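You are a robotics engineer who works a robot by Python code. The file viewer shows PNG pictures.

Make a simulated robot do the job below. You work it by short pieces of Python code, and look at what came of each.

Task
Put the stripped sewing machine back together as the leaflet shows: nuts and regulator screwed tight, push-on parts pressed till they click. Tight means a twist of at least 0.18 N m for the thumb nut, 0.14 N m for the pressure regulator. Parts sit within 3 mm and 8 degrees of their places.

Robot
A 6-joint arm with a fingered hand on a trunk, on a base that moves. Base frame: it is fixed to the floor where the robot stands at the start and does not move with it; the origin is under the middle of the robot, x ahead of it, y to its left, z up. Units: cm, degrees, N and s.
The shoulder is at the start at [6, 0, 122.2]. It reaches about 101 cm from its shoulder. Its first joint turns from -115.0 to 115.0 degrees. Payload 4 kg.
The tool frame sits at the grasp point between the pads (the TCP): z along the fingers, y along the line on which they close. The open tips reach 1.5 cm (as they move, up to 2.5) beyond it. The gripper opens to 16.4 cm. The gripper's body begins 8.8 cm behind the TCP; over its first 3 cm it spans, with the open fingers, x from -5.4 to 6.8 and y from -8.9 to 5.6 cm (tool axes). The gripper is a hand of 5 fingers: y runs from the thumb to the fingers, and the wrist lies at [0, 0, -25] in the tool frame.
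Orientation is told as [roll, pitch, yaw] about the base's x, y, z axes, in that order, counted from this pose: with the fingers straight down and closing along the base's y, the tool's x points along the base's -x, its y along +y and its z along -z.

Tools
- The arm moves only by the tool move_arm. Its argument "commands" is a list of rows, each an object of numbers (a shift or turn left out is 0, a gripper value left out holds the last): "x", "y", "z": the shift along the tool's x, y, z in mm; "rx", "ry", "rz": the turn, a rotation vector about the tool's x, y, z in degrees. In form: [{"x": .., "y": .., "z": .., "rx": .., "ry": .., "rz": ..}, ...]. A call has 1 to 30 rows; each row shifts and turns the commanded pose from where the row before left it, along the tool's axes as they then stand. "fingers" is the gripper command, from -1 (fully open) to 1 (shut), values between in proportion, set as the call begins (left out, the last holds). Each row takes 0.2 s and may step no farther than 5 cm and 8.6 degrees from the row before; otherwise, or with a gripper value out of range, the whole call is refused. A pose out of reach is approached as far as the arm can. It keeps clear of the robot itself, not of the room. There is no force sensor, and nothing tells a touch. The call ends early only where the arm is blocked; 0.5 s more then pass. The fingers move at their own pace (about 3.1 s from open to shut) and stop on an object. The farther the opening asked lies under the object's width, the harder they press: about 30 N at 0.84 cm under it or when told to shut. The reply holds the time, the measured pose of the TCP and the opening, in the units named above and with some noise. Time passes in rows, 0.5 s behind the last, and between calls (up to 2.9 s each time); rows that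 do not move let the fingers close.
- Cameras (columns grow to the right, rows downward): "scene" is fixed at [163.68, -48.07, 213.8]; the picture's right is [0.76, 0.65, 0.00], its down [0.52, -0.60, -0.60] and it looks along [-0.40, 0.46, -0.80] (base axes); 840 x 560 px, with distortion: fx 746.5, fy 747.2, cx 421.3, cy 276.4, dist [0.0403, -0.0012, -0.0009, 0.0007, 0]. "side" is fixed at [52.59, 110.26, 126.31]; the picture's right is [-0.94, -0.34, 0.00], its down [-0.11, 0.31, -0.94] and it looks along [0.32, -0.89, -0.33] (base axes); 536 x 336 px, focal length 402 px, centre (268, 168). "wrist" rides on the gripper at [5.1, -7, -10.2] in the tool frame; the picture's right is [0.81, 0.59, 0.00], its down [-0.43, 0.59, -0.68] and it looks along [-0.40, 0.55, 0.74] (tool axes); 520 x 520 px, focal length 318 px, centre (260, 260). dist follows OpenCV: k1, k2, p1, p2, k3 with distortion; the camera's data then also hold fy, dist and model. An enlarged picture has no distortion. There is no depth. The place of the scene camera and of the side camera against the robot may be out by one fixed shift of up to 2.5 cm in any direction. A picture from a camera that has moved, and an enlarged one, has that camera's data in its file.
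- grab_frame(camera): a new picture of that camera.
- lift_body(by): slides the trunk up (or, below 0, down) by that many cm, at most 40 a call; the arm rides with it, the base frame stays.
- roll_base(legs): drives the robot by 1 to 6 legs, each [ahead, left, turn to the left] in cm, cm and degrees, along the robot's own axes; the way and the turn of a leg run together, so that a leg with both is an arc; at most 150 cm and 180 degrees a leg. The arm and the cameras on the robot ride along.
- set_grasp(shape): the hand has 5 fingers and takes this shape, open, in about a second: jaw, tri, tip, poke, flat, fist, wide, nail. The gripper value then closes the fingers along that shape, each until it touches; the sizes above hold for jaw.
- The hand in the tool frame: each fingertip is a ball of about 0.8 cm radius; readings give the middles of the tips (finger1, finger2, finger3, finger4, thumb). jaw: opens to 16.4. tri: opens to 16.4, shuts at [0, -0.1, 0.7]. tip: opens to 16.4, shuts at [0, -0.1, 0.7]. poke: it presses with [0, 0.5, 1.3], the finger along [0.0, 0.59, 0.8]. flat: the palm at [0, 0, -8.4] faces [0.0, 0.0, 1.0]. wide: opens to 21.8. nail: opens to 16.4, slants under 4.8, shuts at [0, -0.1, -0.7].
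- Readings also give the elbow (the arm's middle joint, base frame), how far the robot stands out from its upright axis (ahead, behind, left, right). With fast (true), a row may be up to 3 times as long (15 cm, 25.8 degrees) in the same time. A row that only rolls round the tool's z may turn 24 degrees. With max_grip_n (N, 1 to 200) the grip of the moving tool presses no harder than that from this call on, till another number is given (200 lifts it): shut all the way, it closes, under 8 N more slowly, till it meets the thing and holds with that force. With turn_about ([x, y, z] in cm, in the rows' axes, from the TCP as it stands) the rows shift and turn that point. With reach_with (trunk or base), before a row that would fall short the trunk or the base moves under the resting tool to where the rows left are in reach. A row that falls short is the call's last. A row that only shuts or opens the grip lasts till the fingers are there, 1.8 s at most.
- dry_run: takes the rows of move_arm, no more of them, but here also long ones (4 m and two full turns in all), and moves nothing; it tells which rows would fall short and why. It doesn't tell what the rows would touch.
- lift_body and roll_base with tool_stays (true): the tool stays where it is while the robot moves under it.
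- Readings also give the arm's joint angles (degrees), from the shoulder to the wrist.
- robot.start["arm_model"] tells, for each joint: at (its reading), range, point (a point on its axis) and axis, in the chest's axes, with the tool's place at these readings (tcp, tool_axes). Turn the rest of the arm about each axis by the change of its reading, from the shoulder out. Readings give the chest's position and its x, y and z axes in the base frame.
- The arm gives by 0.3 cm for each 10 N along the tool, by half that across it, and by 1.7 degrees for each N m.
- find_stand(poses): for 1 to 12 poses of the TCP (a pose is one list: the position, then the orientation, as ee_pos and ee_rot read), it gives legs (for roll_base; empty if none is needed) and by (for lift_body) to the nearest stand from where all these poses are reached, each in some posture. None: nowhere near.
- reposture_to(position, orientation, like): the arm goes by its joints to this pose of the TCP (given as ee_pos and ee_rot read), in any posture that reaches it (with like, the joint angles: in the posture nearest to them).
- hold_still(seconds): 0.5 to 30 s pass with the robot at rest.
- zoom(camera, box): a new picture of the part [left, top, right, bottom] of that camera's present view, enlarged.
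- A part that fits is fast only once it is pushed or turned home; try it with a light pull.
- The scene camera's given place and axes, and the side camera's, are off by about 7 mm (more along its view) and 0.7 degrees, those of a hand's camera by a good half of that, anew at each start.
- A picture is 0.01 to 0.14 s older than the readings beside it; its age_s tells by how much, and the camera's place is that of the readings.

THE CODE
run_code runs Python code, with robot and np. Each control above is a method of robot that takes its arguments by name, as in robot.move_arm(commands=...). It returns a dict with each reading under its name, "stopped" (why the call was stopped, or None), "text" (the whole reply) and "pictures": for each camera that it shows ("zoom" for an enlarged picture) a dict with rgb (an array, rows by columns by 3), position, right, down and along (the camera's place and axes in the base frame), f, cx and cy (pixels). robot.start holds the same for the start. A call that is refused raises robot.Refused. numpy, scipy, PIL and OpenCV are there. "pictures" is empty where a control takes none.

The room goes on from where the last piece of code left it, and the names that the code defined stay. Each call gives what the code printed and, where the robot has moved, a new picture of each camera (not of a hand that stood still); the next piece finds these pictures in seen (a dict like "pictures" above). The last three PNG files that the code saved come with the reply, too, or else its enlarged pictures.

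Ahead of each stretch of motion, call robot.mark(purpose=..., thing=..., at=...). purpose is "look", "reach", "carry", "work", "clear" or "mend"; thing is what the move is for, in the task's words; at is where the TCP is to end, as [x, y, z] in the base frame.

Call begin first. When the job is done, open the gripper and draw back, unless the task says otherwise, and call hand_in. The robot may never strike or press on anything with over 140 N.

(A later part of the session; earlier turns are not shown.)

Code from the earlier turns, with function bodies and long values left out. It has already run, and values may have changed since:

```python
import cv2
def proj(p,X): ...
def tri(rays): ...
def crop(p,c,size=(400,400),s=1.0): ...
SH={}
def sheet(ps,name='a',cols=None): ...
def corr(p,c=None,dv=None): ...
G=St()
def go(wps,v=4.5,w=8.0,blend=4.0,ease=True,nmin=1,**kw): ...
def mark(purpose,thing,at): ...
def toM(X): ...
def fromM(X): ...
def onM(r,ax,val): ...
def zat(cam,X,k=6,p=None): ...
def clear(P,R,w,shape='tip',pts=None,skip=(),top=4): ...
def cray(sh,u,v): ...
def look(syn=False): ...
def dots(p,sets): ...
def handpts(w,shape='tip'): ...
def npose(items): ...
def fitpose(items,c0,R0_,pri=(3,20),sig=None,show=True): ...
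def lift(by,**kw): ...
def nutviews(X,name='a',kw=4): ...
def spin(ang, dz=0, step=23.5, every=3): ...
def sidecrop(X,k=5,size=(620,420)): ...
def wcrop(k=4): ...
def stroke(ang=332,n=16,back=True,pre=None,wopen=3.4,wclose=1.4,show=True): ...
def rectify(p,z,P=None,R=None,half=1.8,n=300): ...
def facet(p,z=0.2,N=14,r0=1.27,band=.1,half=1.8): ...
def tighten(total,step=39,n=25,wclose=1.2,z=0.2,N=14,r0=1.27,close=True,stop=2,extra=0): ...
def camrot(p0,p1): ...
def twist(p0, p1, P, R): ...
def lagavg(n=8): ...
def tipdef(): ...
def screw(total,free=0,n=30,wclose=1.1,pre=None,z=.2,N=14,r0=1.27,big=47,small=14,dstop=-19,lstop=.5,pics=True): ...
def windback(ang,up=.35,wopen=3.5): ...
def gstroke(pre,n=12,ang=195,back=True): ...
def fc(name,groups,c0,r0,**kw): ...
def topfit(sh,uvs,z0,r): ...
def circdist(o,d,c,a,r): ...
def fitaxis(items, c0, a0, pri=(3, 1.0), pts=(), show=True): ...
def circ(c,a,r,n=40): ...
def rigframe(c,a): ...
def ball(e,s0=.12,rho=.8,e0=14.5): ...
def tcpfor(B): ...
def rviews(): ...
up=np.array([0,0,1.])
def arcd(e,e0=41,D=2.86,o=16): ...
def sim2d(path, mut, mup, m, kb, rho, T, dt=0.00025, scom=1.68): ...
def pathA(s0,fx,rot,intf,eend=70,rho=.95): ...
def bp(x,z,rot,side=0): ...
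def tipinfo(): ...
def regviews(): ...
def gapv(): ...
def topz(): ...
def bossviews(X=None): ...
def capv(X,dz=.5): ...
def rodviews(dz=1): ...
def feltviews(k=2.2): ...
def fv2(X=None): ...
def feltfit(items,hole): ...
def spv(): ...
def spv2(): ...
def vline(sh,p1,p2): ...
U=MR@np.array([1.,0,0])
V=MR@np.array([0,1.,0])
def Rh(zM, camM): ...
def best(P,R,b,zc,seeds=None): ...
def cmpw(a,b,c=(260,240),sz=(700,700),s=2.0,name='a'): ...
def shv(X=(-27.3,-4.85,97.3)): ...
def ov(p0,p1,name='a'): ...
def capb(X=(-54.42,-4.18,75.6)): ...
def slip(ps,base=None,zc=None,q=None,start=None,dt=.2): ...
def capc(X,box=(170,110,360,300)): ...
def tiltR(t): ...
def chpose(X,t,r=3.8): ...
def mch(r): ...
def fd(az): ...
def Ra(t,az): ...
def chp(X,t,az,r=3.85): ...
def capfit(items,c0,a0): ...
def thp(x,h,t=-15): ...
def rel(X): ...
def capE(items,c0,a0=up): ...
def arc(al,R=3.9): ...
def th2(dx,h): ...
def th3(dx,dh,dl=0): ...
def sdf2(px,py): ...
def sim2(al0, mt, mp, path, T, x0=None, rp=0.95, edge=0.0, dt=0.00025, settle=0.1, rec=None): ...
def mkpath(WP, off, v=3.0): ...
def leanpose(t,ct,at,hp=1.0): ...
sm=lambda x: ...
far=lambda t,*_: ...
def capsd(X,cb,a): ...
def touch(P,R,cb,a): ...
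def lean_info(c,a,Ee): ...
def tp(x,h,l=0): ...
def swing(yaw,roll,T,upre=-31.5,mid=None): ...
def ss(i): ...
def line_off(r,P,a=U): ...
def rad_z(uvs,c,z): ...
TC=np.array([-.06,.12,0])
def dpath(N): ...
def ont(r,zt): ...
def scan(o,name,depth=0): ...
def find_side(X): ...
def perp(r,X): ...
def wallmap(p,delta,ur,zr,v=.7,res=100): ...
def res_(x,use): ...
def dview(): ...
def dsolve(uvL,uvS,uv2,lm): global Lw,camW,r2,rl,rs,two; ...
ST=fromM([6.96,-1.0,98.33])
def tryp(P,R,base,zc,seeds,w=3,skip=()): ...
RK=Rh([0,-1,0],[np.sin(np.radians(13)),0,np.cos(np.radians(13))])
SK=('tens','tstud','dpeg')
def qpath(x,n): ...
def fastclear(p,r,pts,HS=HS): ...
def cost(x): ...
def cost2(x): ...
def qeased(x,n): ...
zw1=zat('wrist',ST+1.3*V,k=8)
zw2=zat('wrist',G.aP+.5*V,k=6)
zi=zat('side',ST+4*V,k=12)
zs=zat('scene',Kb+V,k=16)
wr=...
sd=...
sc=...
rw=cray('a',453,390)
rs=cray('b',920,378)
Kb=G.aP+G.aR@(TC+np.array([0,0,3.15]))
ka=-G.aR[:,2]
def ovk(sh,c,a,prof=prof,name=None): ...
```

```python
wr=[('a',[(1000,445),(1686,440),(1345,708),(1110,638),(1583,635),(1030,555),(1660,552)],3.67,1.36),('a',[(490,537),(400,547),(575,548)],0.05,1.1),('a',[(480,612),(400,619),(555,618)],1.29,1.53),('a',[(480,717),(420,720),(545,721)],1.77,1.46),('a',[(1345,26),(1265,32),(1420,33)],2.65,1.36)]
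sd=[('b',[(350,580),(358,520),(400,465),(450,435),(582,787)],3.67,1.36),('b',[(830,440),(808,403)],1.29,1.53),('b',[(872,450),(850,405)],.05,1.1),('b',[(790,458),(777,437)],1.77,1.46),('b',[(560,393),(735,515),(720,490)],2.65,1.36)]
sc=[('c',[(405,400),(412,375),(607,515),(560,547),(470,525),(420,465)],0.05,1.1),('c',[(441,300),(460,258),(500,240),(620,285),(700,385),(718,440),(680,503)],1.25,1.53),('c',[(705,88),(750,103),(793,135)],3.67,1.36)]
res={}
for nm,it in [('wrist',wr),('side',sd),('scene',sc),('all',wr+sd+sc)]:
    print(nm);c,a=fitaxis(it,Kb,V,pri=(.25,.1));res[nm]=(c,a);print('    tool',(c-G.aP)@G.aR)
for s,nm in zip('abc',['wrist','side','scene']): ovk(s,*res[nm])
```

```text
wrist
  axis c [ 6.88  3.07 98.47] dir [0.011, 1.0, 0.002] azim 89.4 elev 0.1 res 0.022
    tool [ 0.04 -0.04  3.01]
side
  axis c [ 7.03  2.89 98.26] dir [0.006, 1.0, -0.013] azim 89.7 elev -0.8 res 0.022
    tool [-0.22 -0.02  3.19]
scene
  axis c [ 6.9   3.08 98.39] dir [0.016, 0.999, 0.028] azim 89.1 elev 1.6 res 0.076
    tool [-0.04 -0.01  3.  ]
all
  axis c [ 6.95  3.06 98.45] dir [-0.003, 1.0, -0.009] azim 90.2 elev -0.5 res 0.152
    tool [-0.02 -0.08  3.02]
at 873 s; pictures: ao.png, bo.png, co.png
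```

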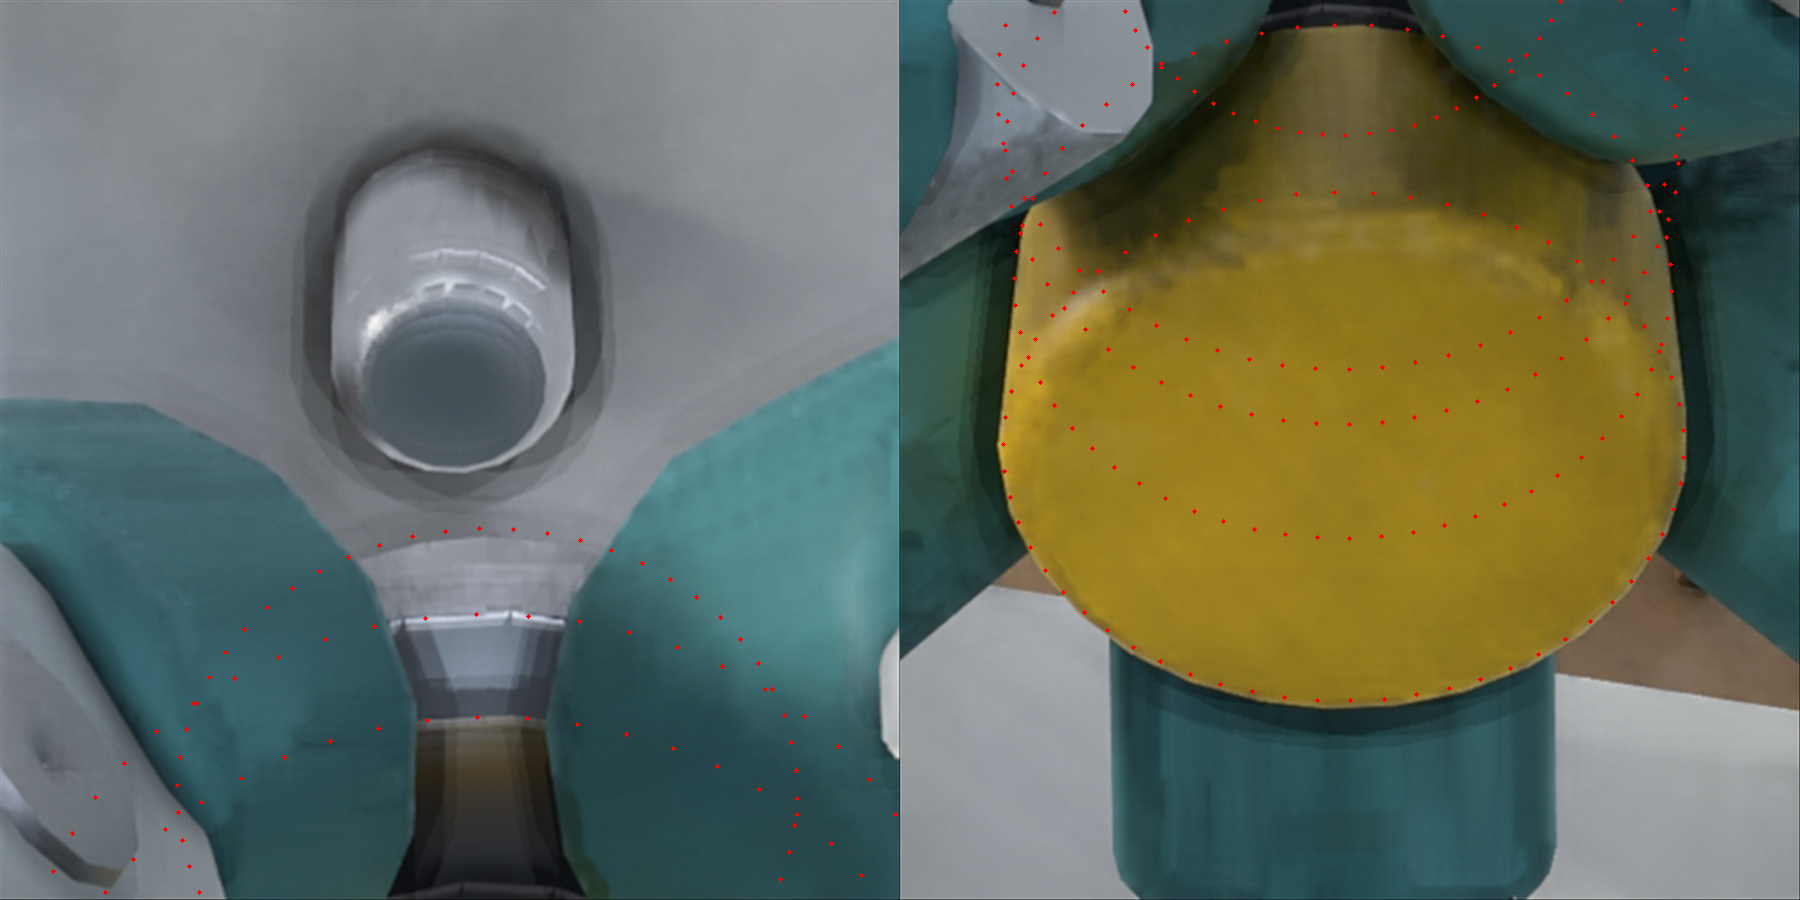

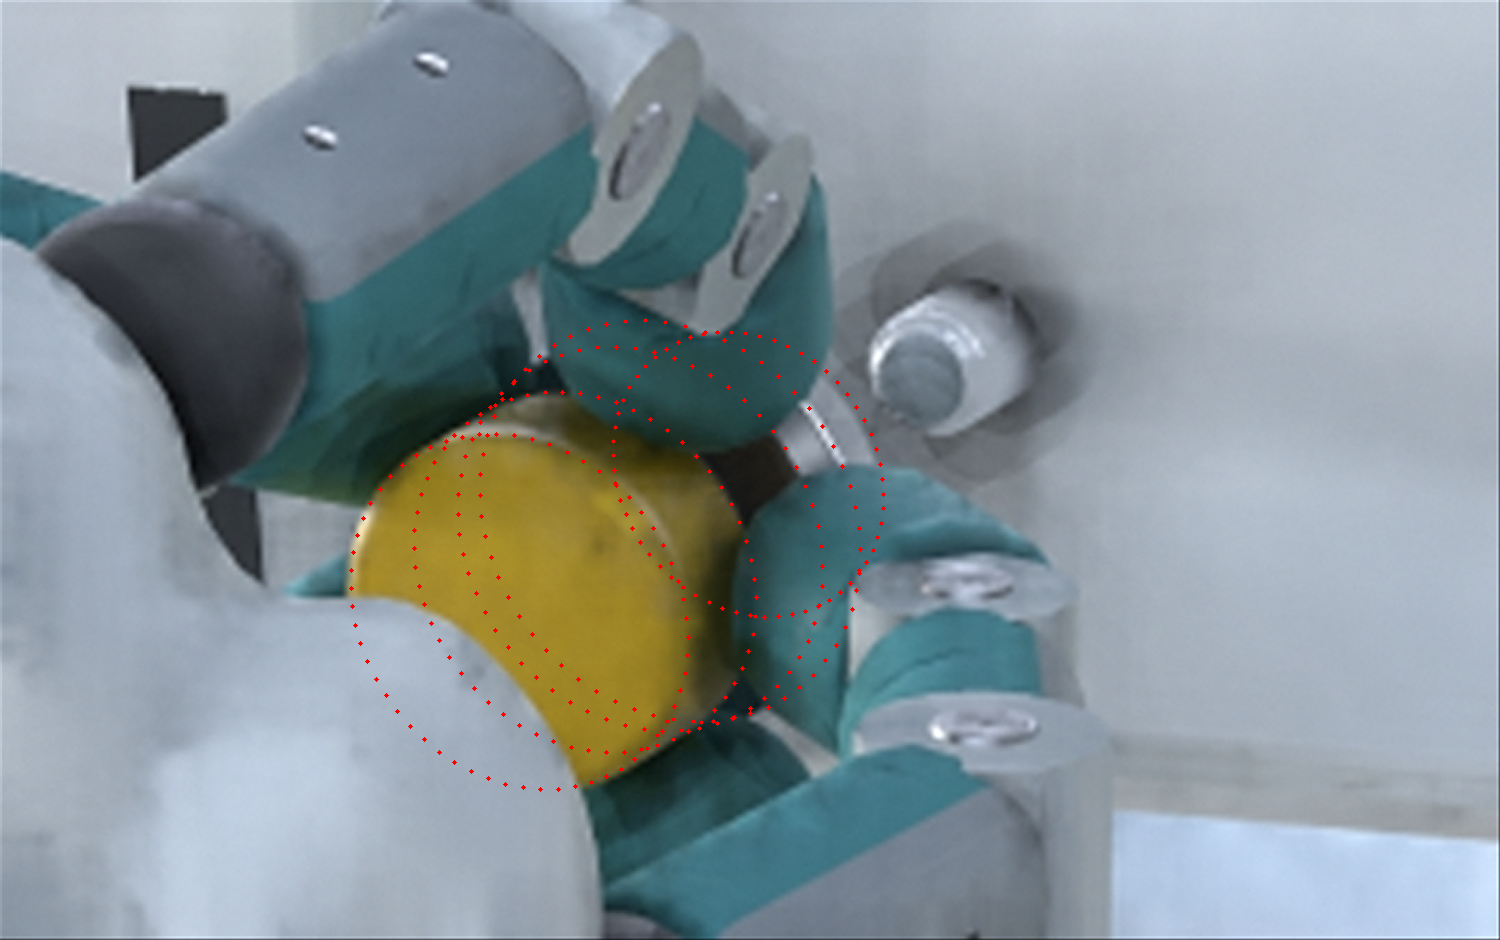

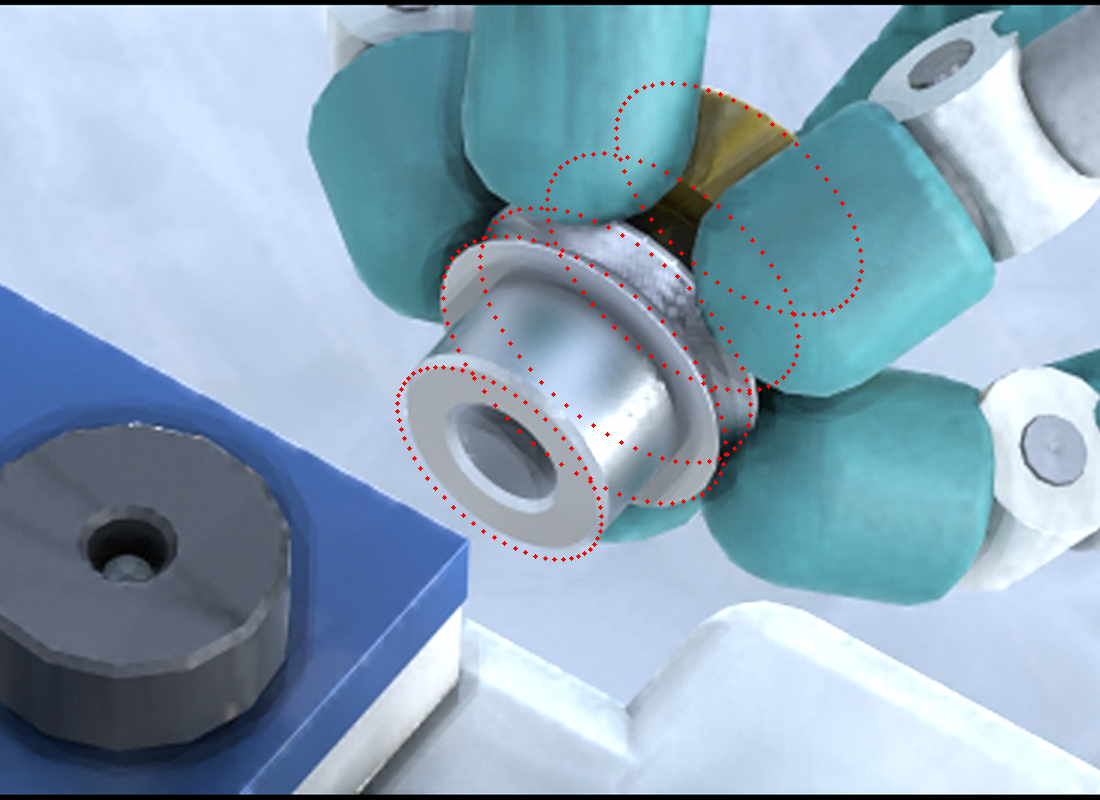

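```python
n1,d1=line_off(rw,res['wrist'][0],V);n2,d2=line_off(rs,res['side'][0],V)
print(n1,d1,n2,d2)
sol=np.linalg.solve([[n1[0],n1[2]],[n2[0],n2[2]]],[d1,d2]);print('du,dz',sol)
print('stud on knob line: v',[ (toM(tri([r,(res[k][0]+sol[0]*U+sol[1]*up,V)])[0] if isinstance(tri([r,(res[k][0],V)]),tuple) else tri([r,(res[k][0]+sol[0]*U+sol[1]*up,V)]))) for r,k in ((rw,'wrist'),(rs,'side'))])
print('cmd',toM(G.P))
G.kn=dict(tool=(res['wrist'][0]-G.aP)@G.aR,rw=rw,rs=rs,aP=G.aP.copy())
```

```text
[ 0.97 -0.   -0.24] 0.09904119932106735 [0.51 0.   0.86] -0.015546708523923924
du,dz [ 0.09 -0.07]
stud on knob line: v [array([ 6.96, -0.07, 98.4 ]), array([ 7.11, -0.24, 98.2 ])]
cmd [ 6.96  6.   98.33]
at 873 s; pictures: none, as the robot has not moved
```

```python
go([(fromM([7.0,3.45,98.31]),RK)],v=.8)
look()
zw1=zat('wrist',ST+1.0*V,k=8);zi=zat('side',ST+2*V,k=12)
sheet([crop(zw1,(260,260),(800,800),800/520),crop(zi,(268,168),(1100,800),2.4)],'a',2)
```

```text
t 874.4 pos [105.96  26.07  98.44] rot [-90.0, 49.2, 5.2] w 2.25 err [0.05 0.19 0.13] [-0.01  0.12 -0.  ] q [33.4, 22.4, 0.0, 134.9, -36.2, -71.4, 144.0] stop None
  true M [ 6.78  3.52 98.35] z-axis [0.001, -1.0, 0.001] yaw 180.0 dev [-0.22  0.07  0.04] [-0.05  0.16  0.04] w 2.25
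at 874 s; pictures: scene, wrist, side
```

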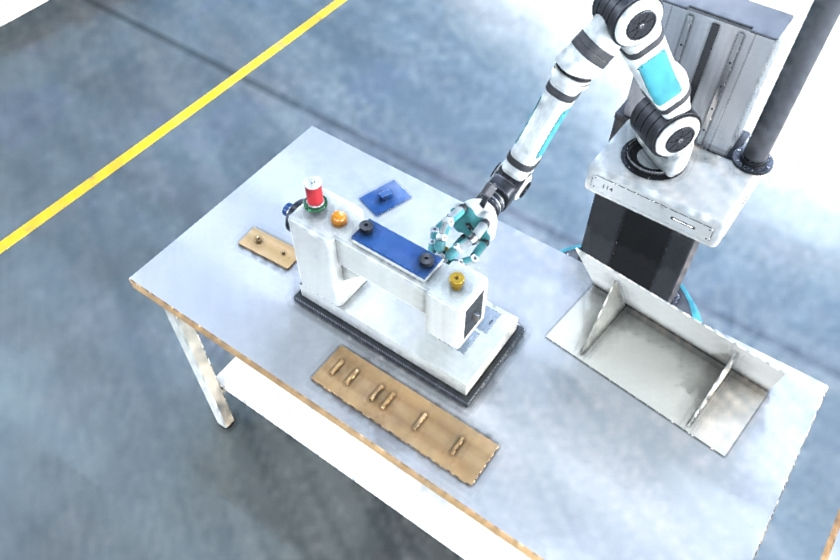

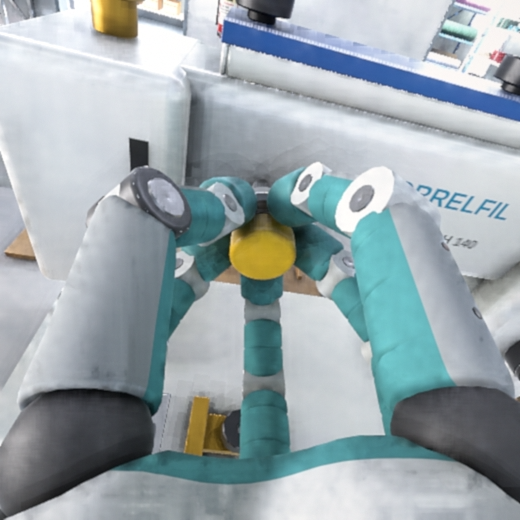

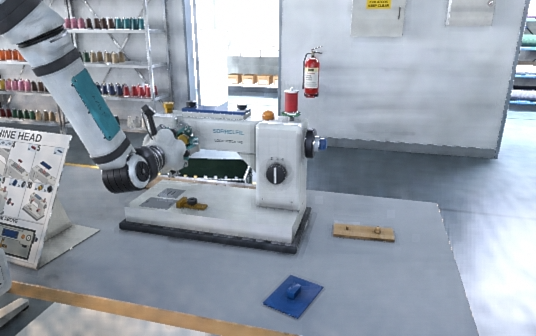

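View /tmp/a.png

```text
The path /tmp/a.png does not exist. Please provide a valid path.
```

```python
import os;print(os.getcwd())
sheet([crop(zw1,(260,260),(800,800),800/520),crop(zi,(268,168),(1000,800),2.4)],'d',2)
for i in range(3): look()
```

```text
/workdir/runs/start0
  true M [ 6.78  3.52 98.35] z-axis [0.001, -1.0, 0.001] yaw 180.0 dev [-0.22  0.07  0.04] [-0.05  0.16  0.04] w 2.25
  true M [ 6.78  3.52 98.35] z-axis [0.001, -1.0, 0.001] yaw 180.0 dev [-0.22  0.07  0.04] [-0.05  0.16  0.04] w 2.25
  true M [ 6.78  3.52 98.35] z-axis [0.001, -1.0, 0.001] yaw 180.0 dev [-0.22  0.07  0.04] [-0.05  0.16  0.04] w 2.25
at 874 s; pictures: d.png
```

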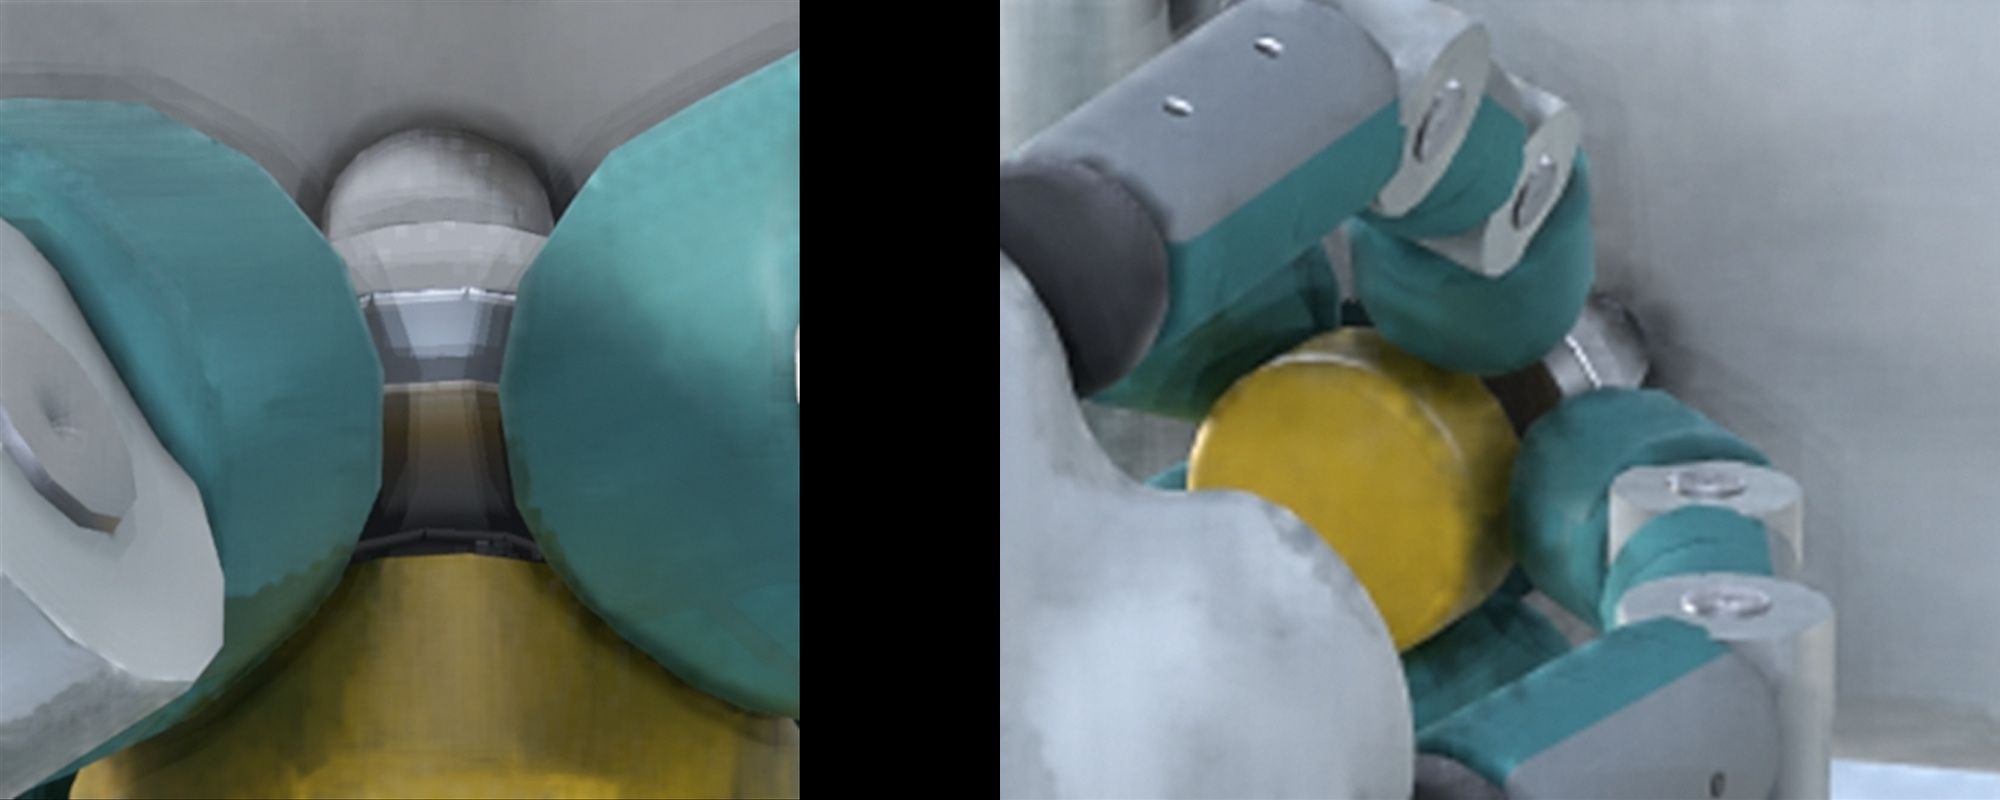

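```python
kc=G.aP+G.aR@G.kn['tool']
c,a=fitaxis([('d',[(440,125),(327,220),(553,220),(360,158),(520,158),(395,133),(485,135)],0,.46)],fromM([6.98,-1,98.4]),V,pri=(np.array([3,3,3]),.001))
for v in(-1,):
    print('root',onM(cray('d',440,125),1,v), 'l',onM(cray('d',327,222),1,v),'r',onM(cray('d',553,222),1,v))
print('knob',toM(kc))
print(line_off(cray('d',440,215),kc,V))
sd=[('d',[(1188,480),(1197,440),(1230,385),(1270,358),(1397,655)],3.67,1.36),('d',[(1590,368),(1570,338)],1.29,1.53),('d',[(1555,385),(1545,365)],1.77,1.46),('d',[(1360,326),(1517,440),(1500,410)],2.65,1.36)]
c2,a2=fitaxis(sd,kc,V,pri=(.25,.01));print(line_off(G.kn['rs'],c2,V))
ovk('d',kc,V)
```

```text
axis c [ 6.93 -0.41 98.9 ] dir [0.0, 1.0, 0.0] azim 90.0 elev 0.0 res 0.006
root [ 6.95 -1.   99.05] l [ 7.32 -1.   98.5 ] r [ 6.38 -1.   98.71]
knob [ 6.79  0.51 98.41]
(array([ 0.97, -0.  , -0.24]), np.float64(0.007999017433550387))
  axis c [ 6.99  0.57 98.2 ] dir [0.003, 1.0, 0.001] azim 89.8 elev 0.1 res 0.032
(array([0.51, 0.  , 0.86]), np.float64(0.06226822789438186))
at 874 s; pictures: do.png
```

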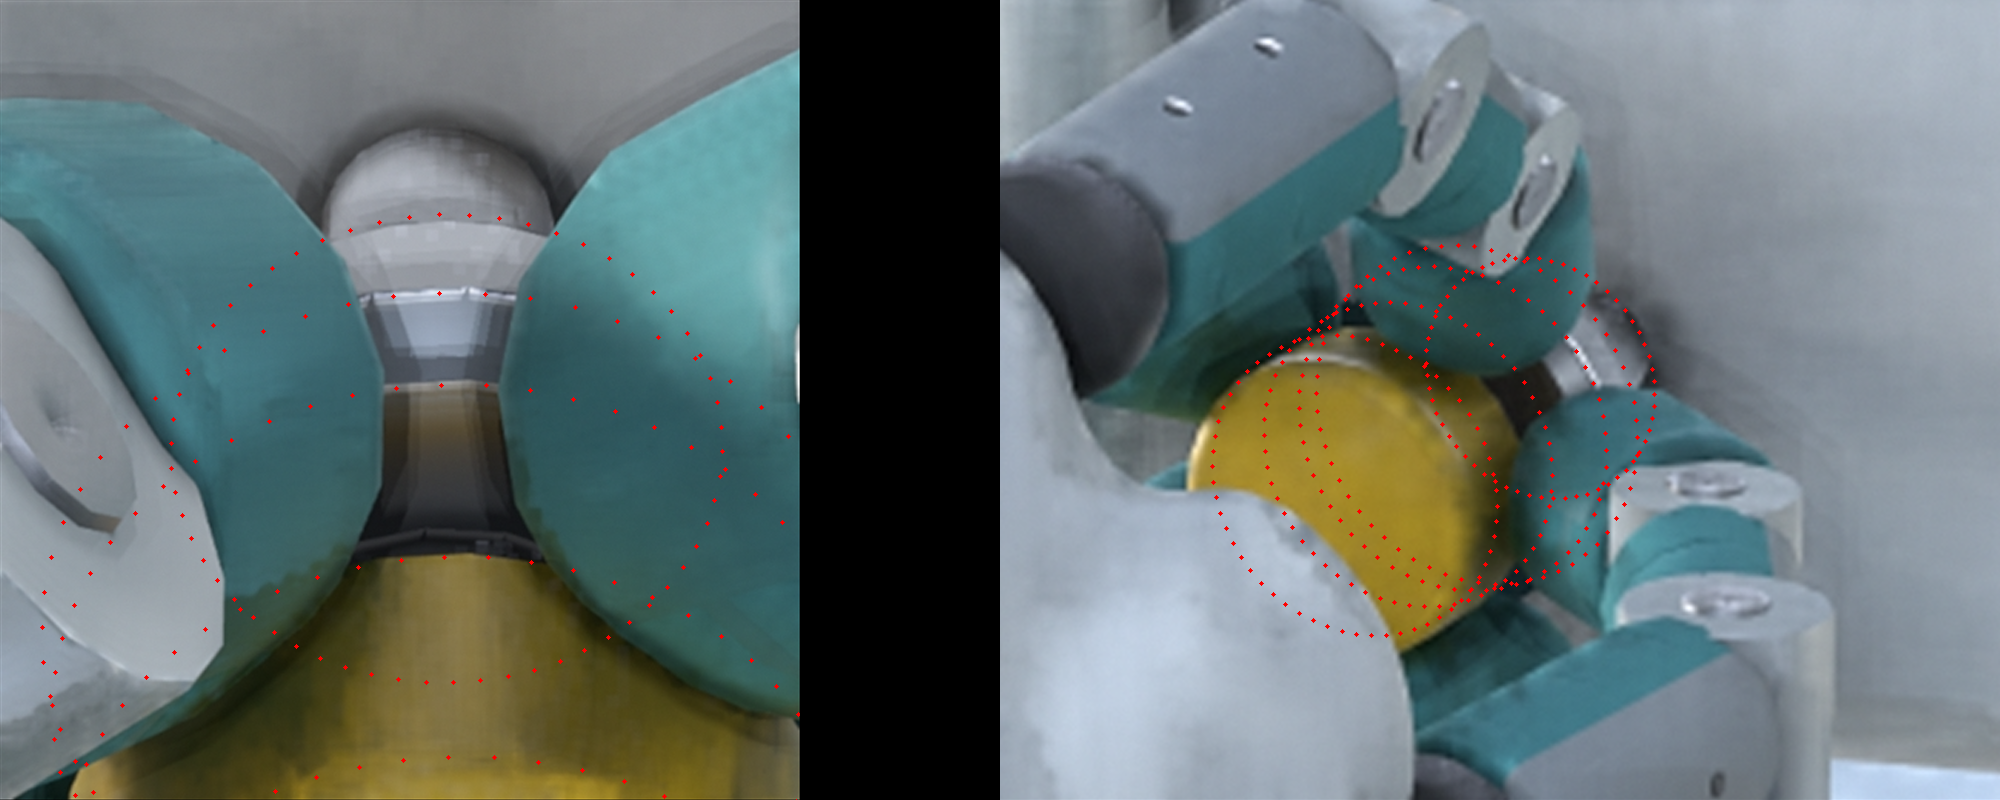

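```python
print(clear(fromM([7.0,1.95,98.36]),RK,2.25,'jaw',skip=SK))
mark('work','tension knob',fromM([7.0,1.95,98.36]))
go([(fromM([7.02,3.2,98.36]),RK),(fromM([7.02,2.2,98.36]),RK)],v=.25,blend=.1,ease=False)
look()
zw2=zat('wrist',G.aP-1.5*V,k=4);zi=zat('side',ST+2*V,k=12)
sheet([crop(zw2,(260,260),(800,800),800/520),crop(zi,(268,168),(900,800),2.0)],'d',2)
```

```text
[(1.02, 'head', 'f4'), (1.22, 'head', 'thumb'), (1.27, 'arm', 'f1'), (1.27, 'arm', 'f2')]
t 876.1 pos [105.91  24.84  98.35] rot [-90.1, 49.2, 5.1] w 2.2 err [-0.13  0.2  -0.01] [-0.08  0.12 -0.03] q [32.3, 23.3, 0.0, 133.2, -35.2, -70.6, 144.0] stop None
  true M [ 7.05  2.36 98.3 ] z-axis [-0.0, -1.0, 0.002] yaw 179.9 dev [ 0.03  0.16 -0.06] [-0.1   0.16 -0.03] w 2.2
at 876 s; pictures: scene, wrist, side, d.png
```

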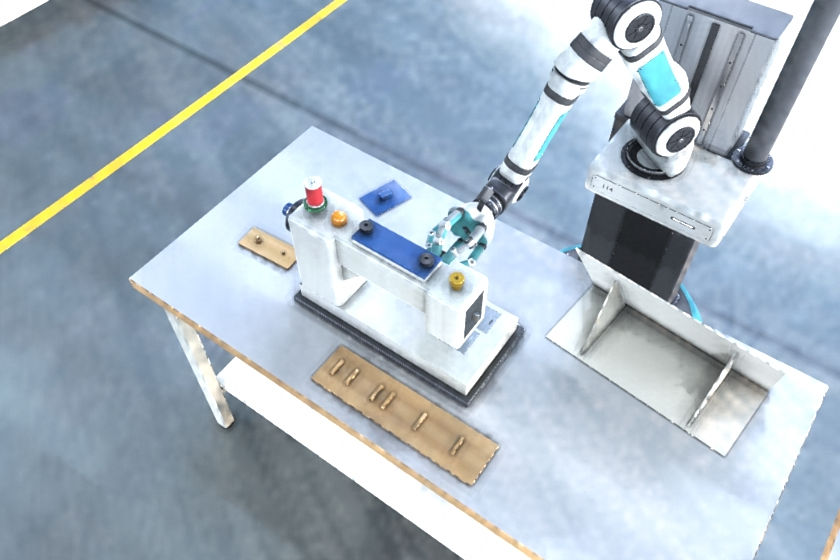

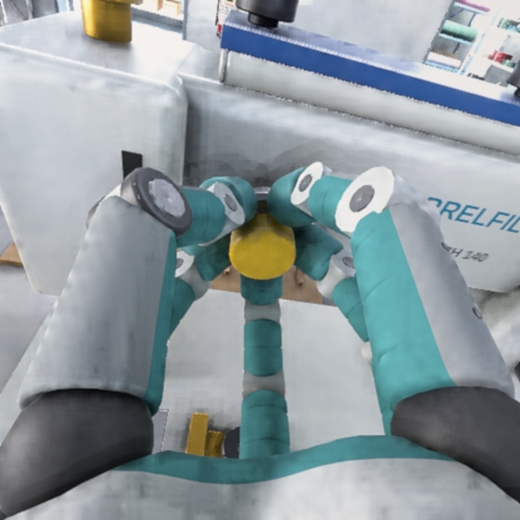

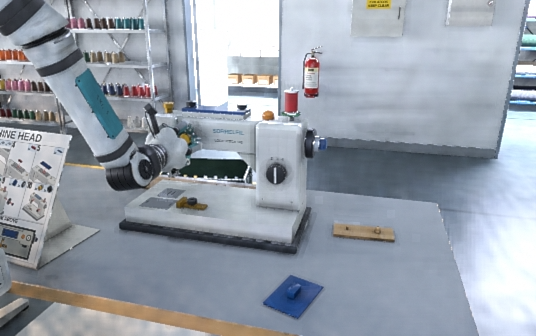

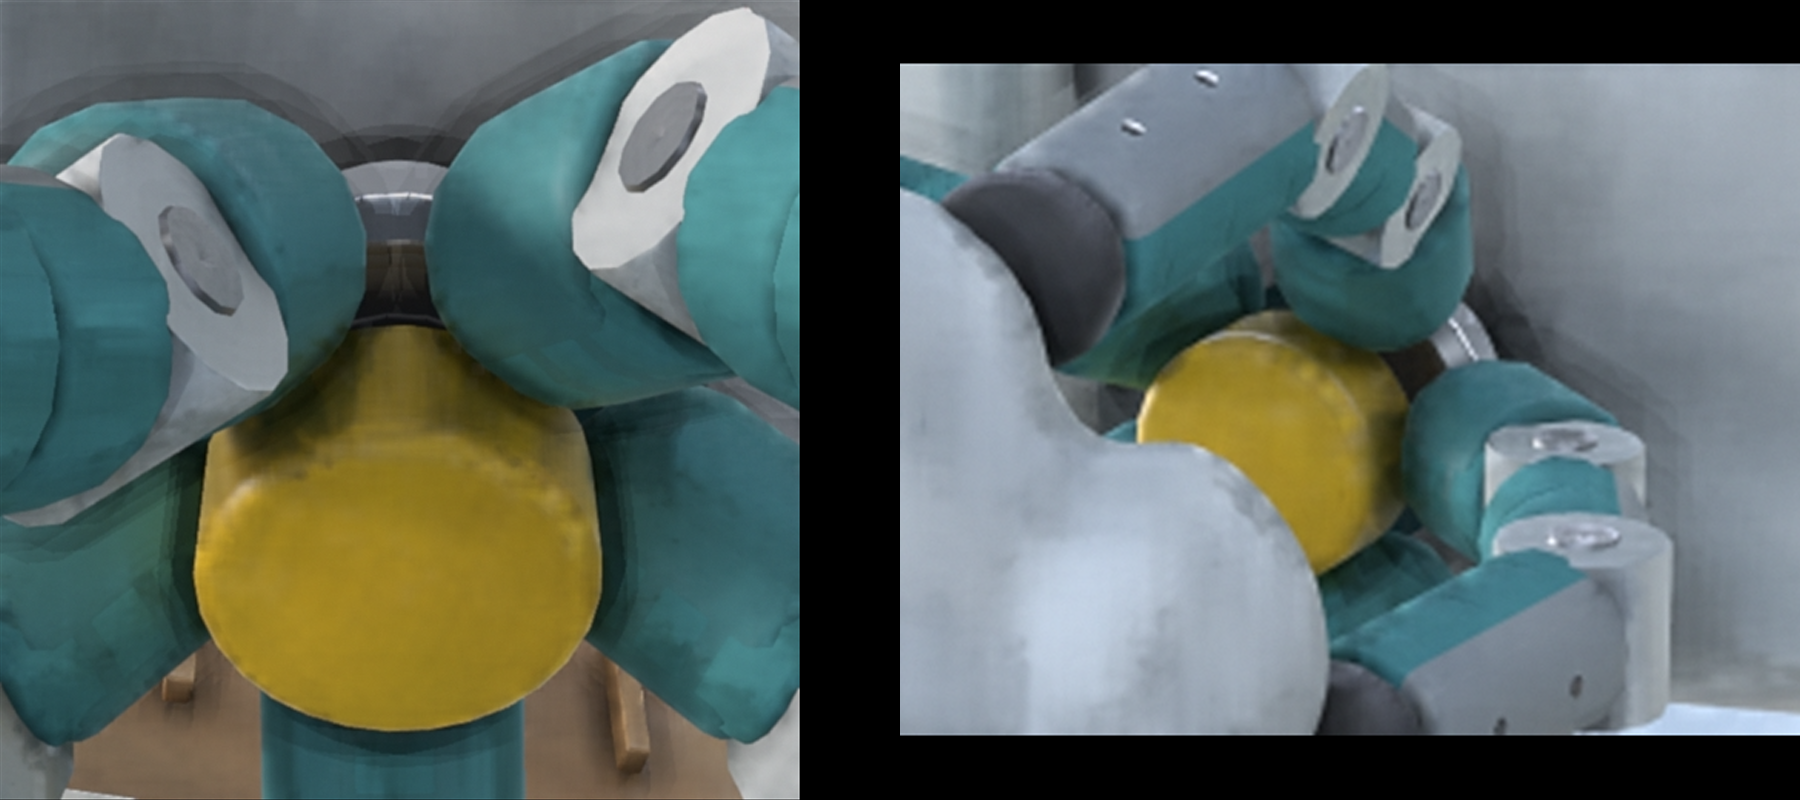

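```python
G.wk=G.w
go([(fromM([7.02,1.5,98.36]),RK)],v=.2,ease=False,max_grip_n=25)
look()
go([(fromM([7.02,1.0,98.36]),RK)],v=.2,ease=False)
look()
zw3=zat('wrist',G.aP-1.5*V,k=4)
sheet([crop(zw2,(260,260),(800,800),800/520),crop(zw3,(260,260),(800,800),800/520)],'d',2)
```

```text
t 877.4 pos [105.94  24.37  98.36] rot [-89.8, 49.2, 5.3] w 2.2 err [-0.17  0.43  0.  ] [ 0.12  0.14 -0.05] q [31.9, 23.7, 0.0, 132.4, -35.0, -69.9, 144.3] stop None
  true M [ 6.99  1.83 98.46] z-axis [0.001, -1.0, 0.001] yaw 180.0 dev [-0.03  0.33  0.1 ] [-0.06  0.07  0.05] w 2.2
t 878.4 pos [105.95  24.35  98.36] rot [-89.9, 49.1, 5.2] w 2.22 err [-0.2   0.91  0.  ] [ 0.06  0.03 -0.08] q [31.7, 23.8, 0.0, 132.1, -34.8, -69.7, 144.3] stop None
  true M [ 7.    1.8  98.46] z-axis [-0.0, -1.0, 0.0] yaw 180.0 dev [-0.02  0.8   0.1 ] [-0.01  0.01 -0.01] w 2.22
at 878 s; pictures: scene, wrist, side, d.png
```

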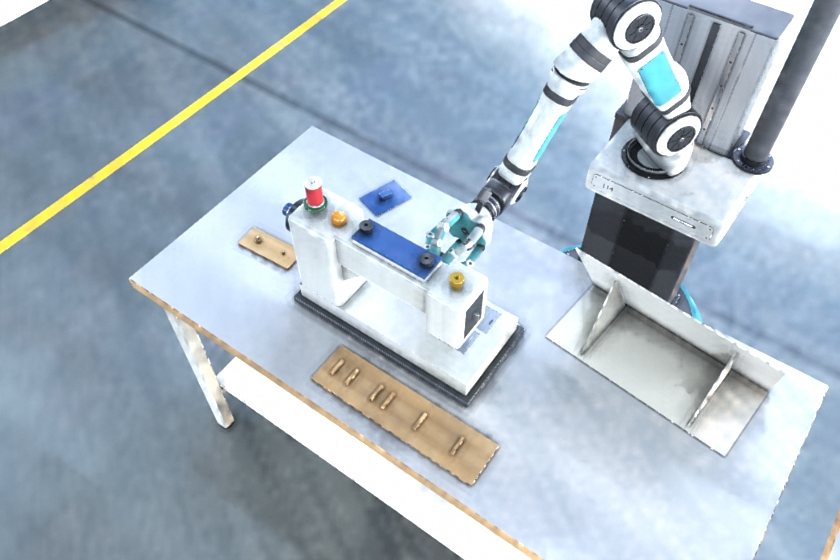

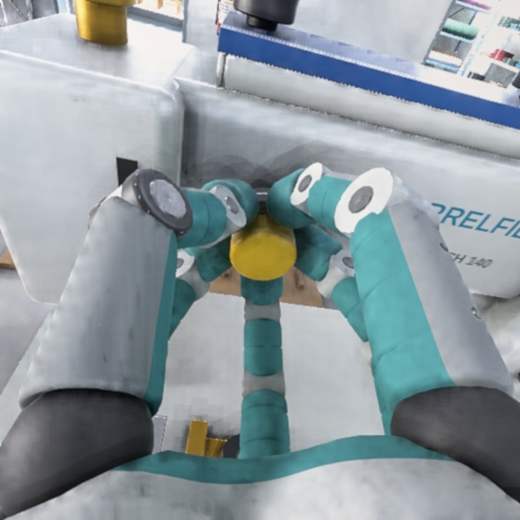

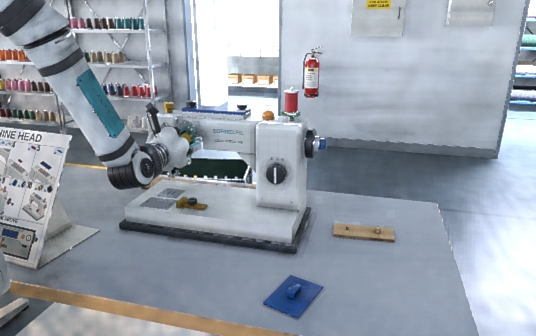

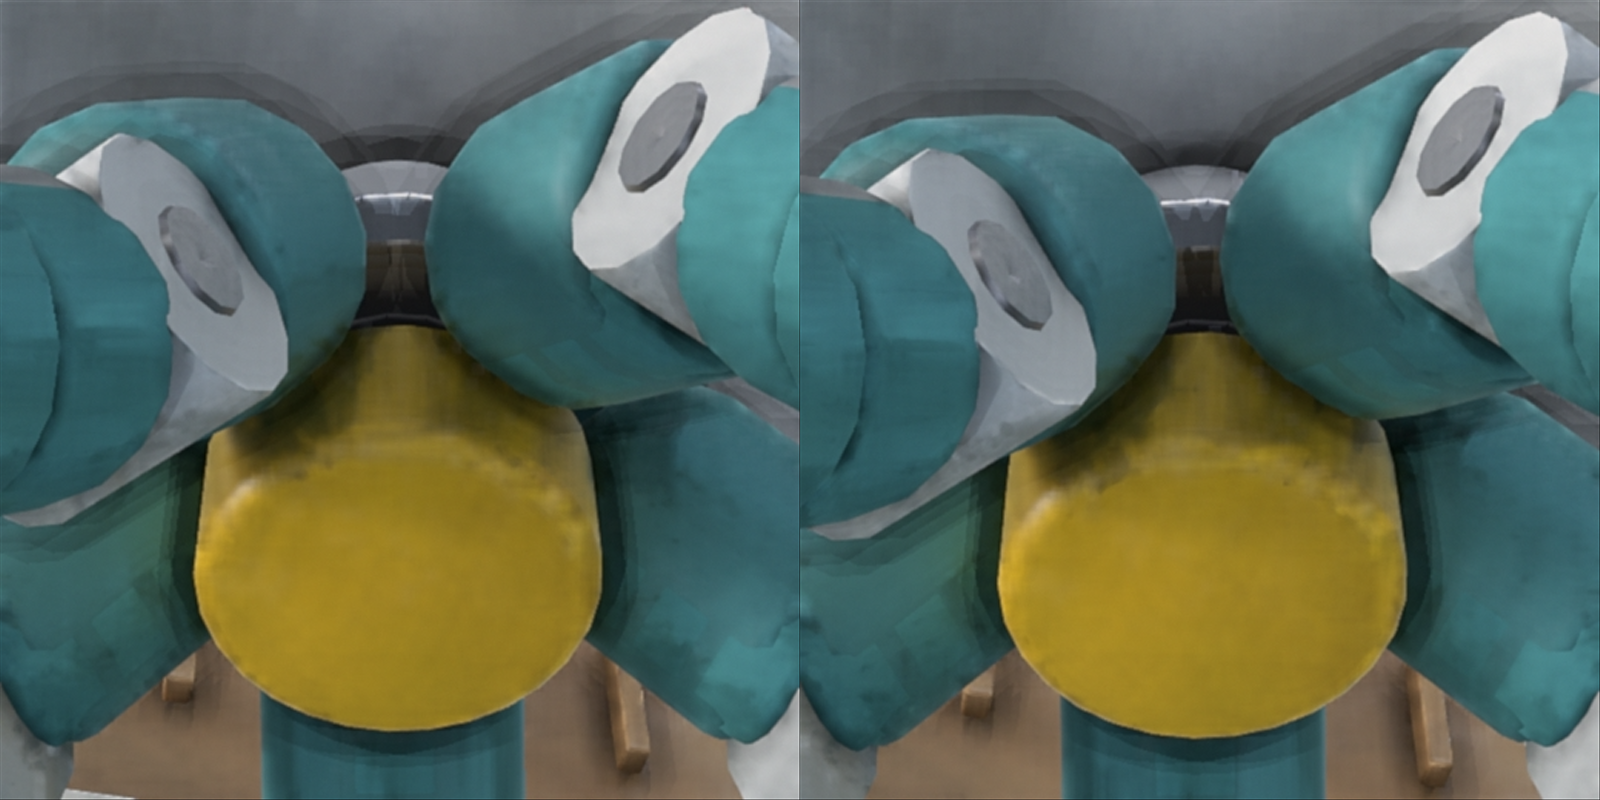

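```python
go([(fromM([7.02,0.88,98.36]),RK)],v=.2,ease=False)
look();w_seat=G.w;zi0=zat('side',ST+2*V,k=12)
go([(fromM([7.02,2.25,98.36]),RK)],v=.35,ease=False,max_grip_n=6)
look();zi1=zat('side',ST+2*V,k=12)
zw4=zat('wrist',G.aP-1.5*V,k=4)
cmpw(w_seat,G.w,c=(260,200),sz=(900,700),s=2.0,name='d')
A=crop(zi0,(268,168),(900,700),2.0);B=crop(zi1,(268,168),(900,700),2.0);D=dict(B);D['rgb']=np.dstack([A['rgb'].mean(2),B['rgb'].mean(2),B['rgb'].mean(2)]).astype(np.uint8);sheet([B,D],'e',2)
```

```text
t 878.8 pos [105.96  24.34  98.37] rot [-89.8, 49.1, 5.2] w 2.23 err [-0.2   1.01  0.01] [ 0.13  0.04 -0.15] q [31.7, 23.8, 0.0, 132.1, -34.7, -69.6, 144.3] stop None
  true M [ 7.01  1.8  98.47] z-axis [-0.001, -1.0, -0.001] yaw 180.0 dev [-0.01  0.92  0.11] [ 0.04 -0.   -0.07] w 2.23
t 880.1 pos [106.    24.27  98.41] rot [-90.0, 49.2, 5.1] w 2.23 err [-0.04 -0.42  0.05] [-0.01  0.12 -0.1 ] q [32.1, 23.5, 0.0, 132.7, -35.1, -70.3, 144.2] stop None
  true M [ 6.91  2.   98.51] z-axis [0.0, -1.0, 0.003] yaw 179.9 dev [-0.11 -0.25  0.15] [-0.14  0.17  0.02] w 2.23
at 880 s; pictures: scene, wrist, side, d.png, e.png
```

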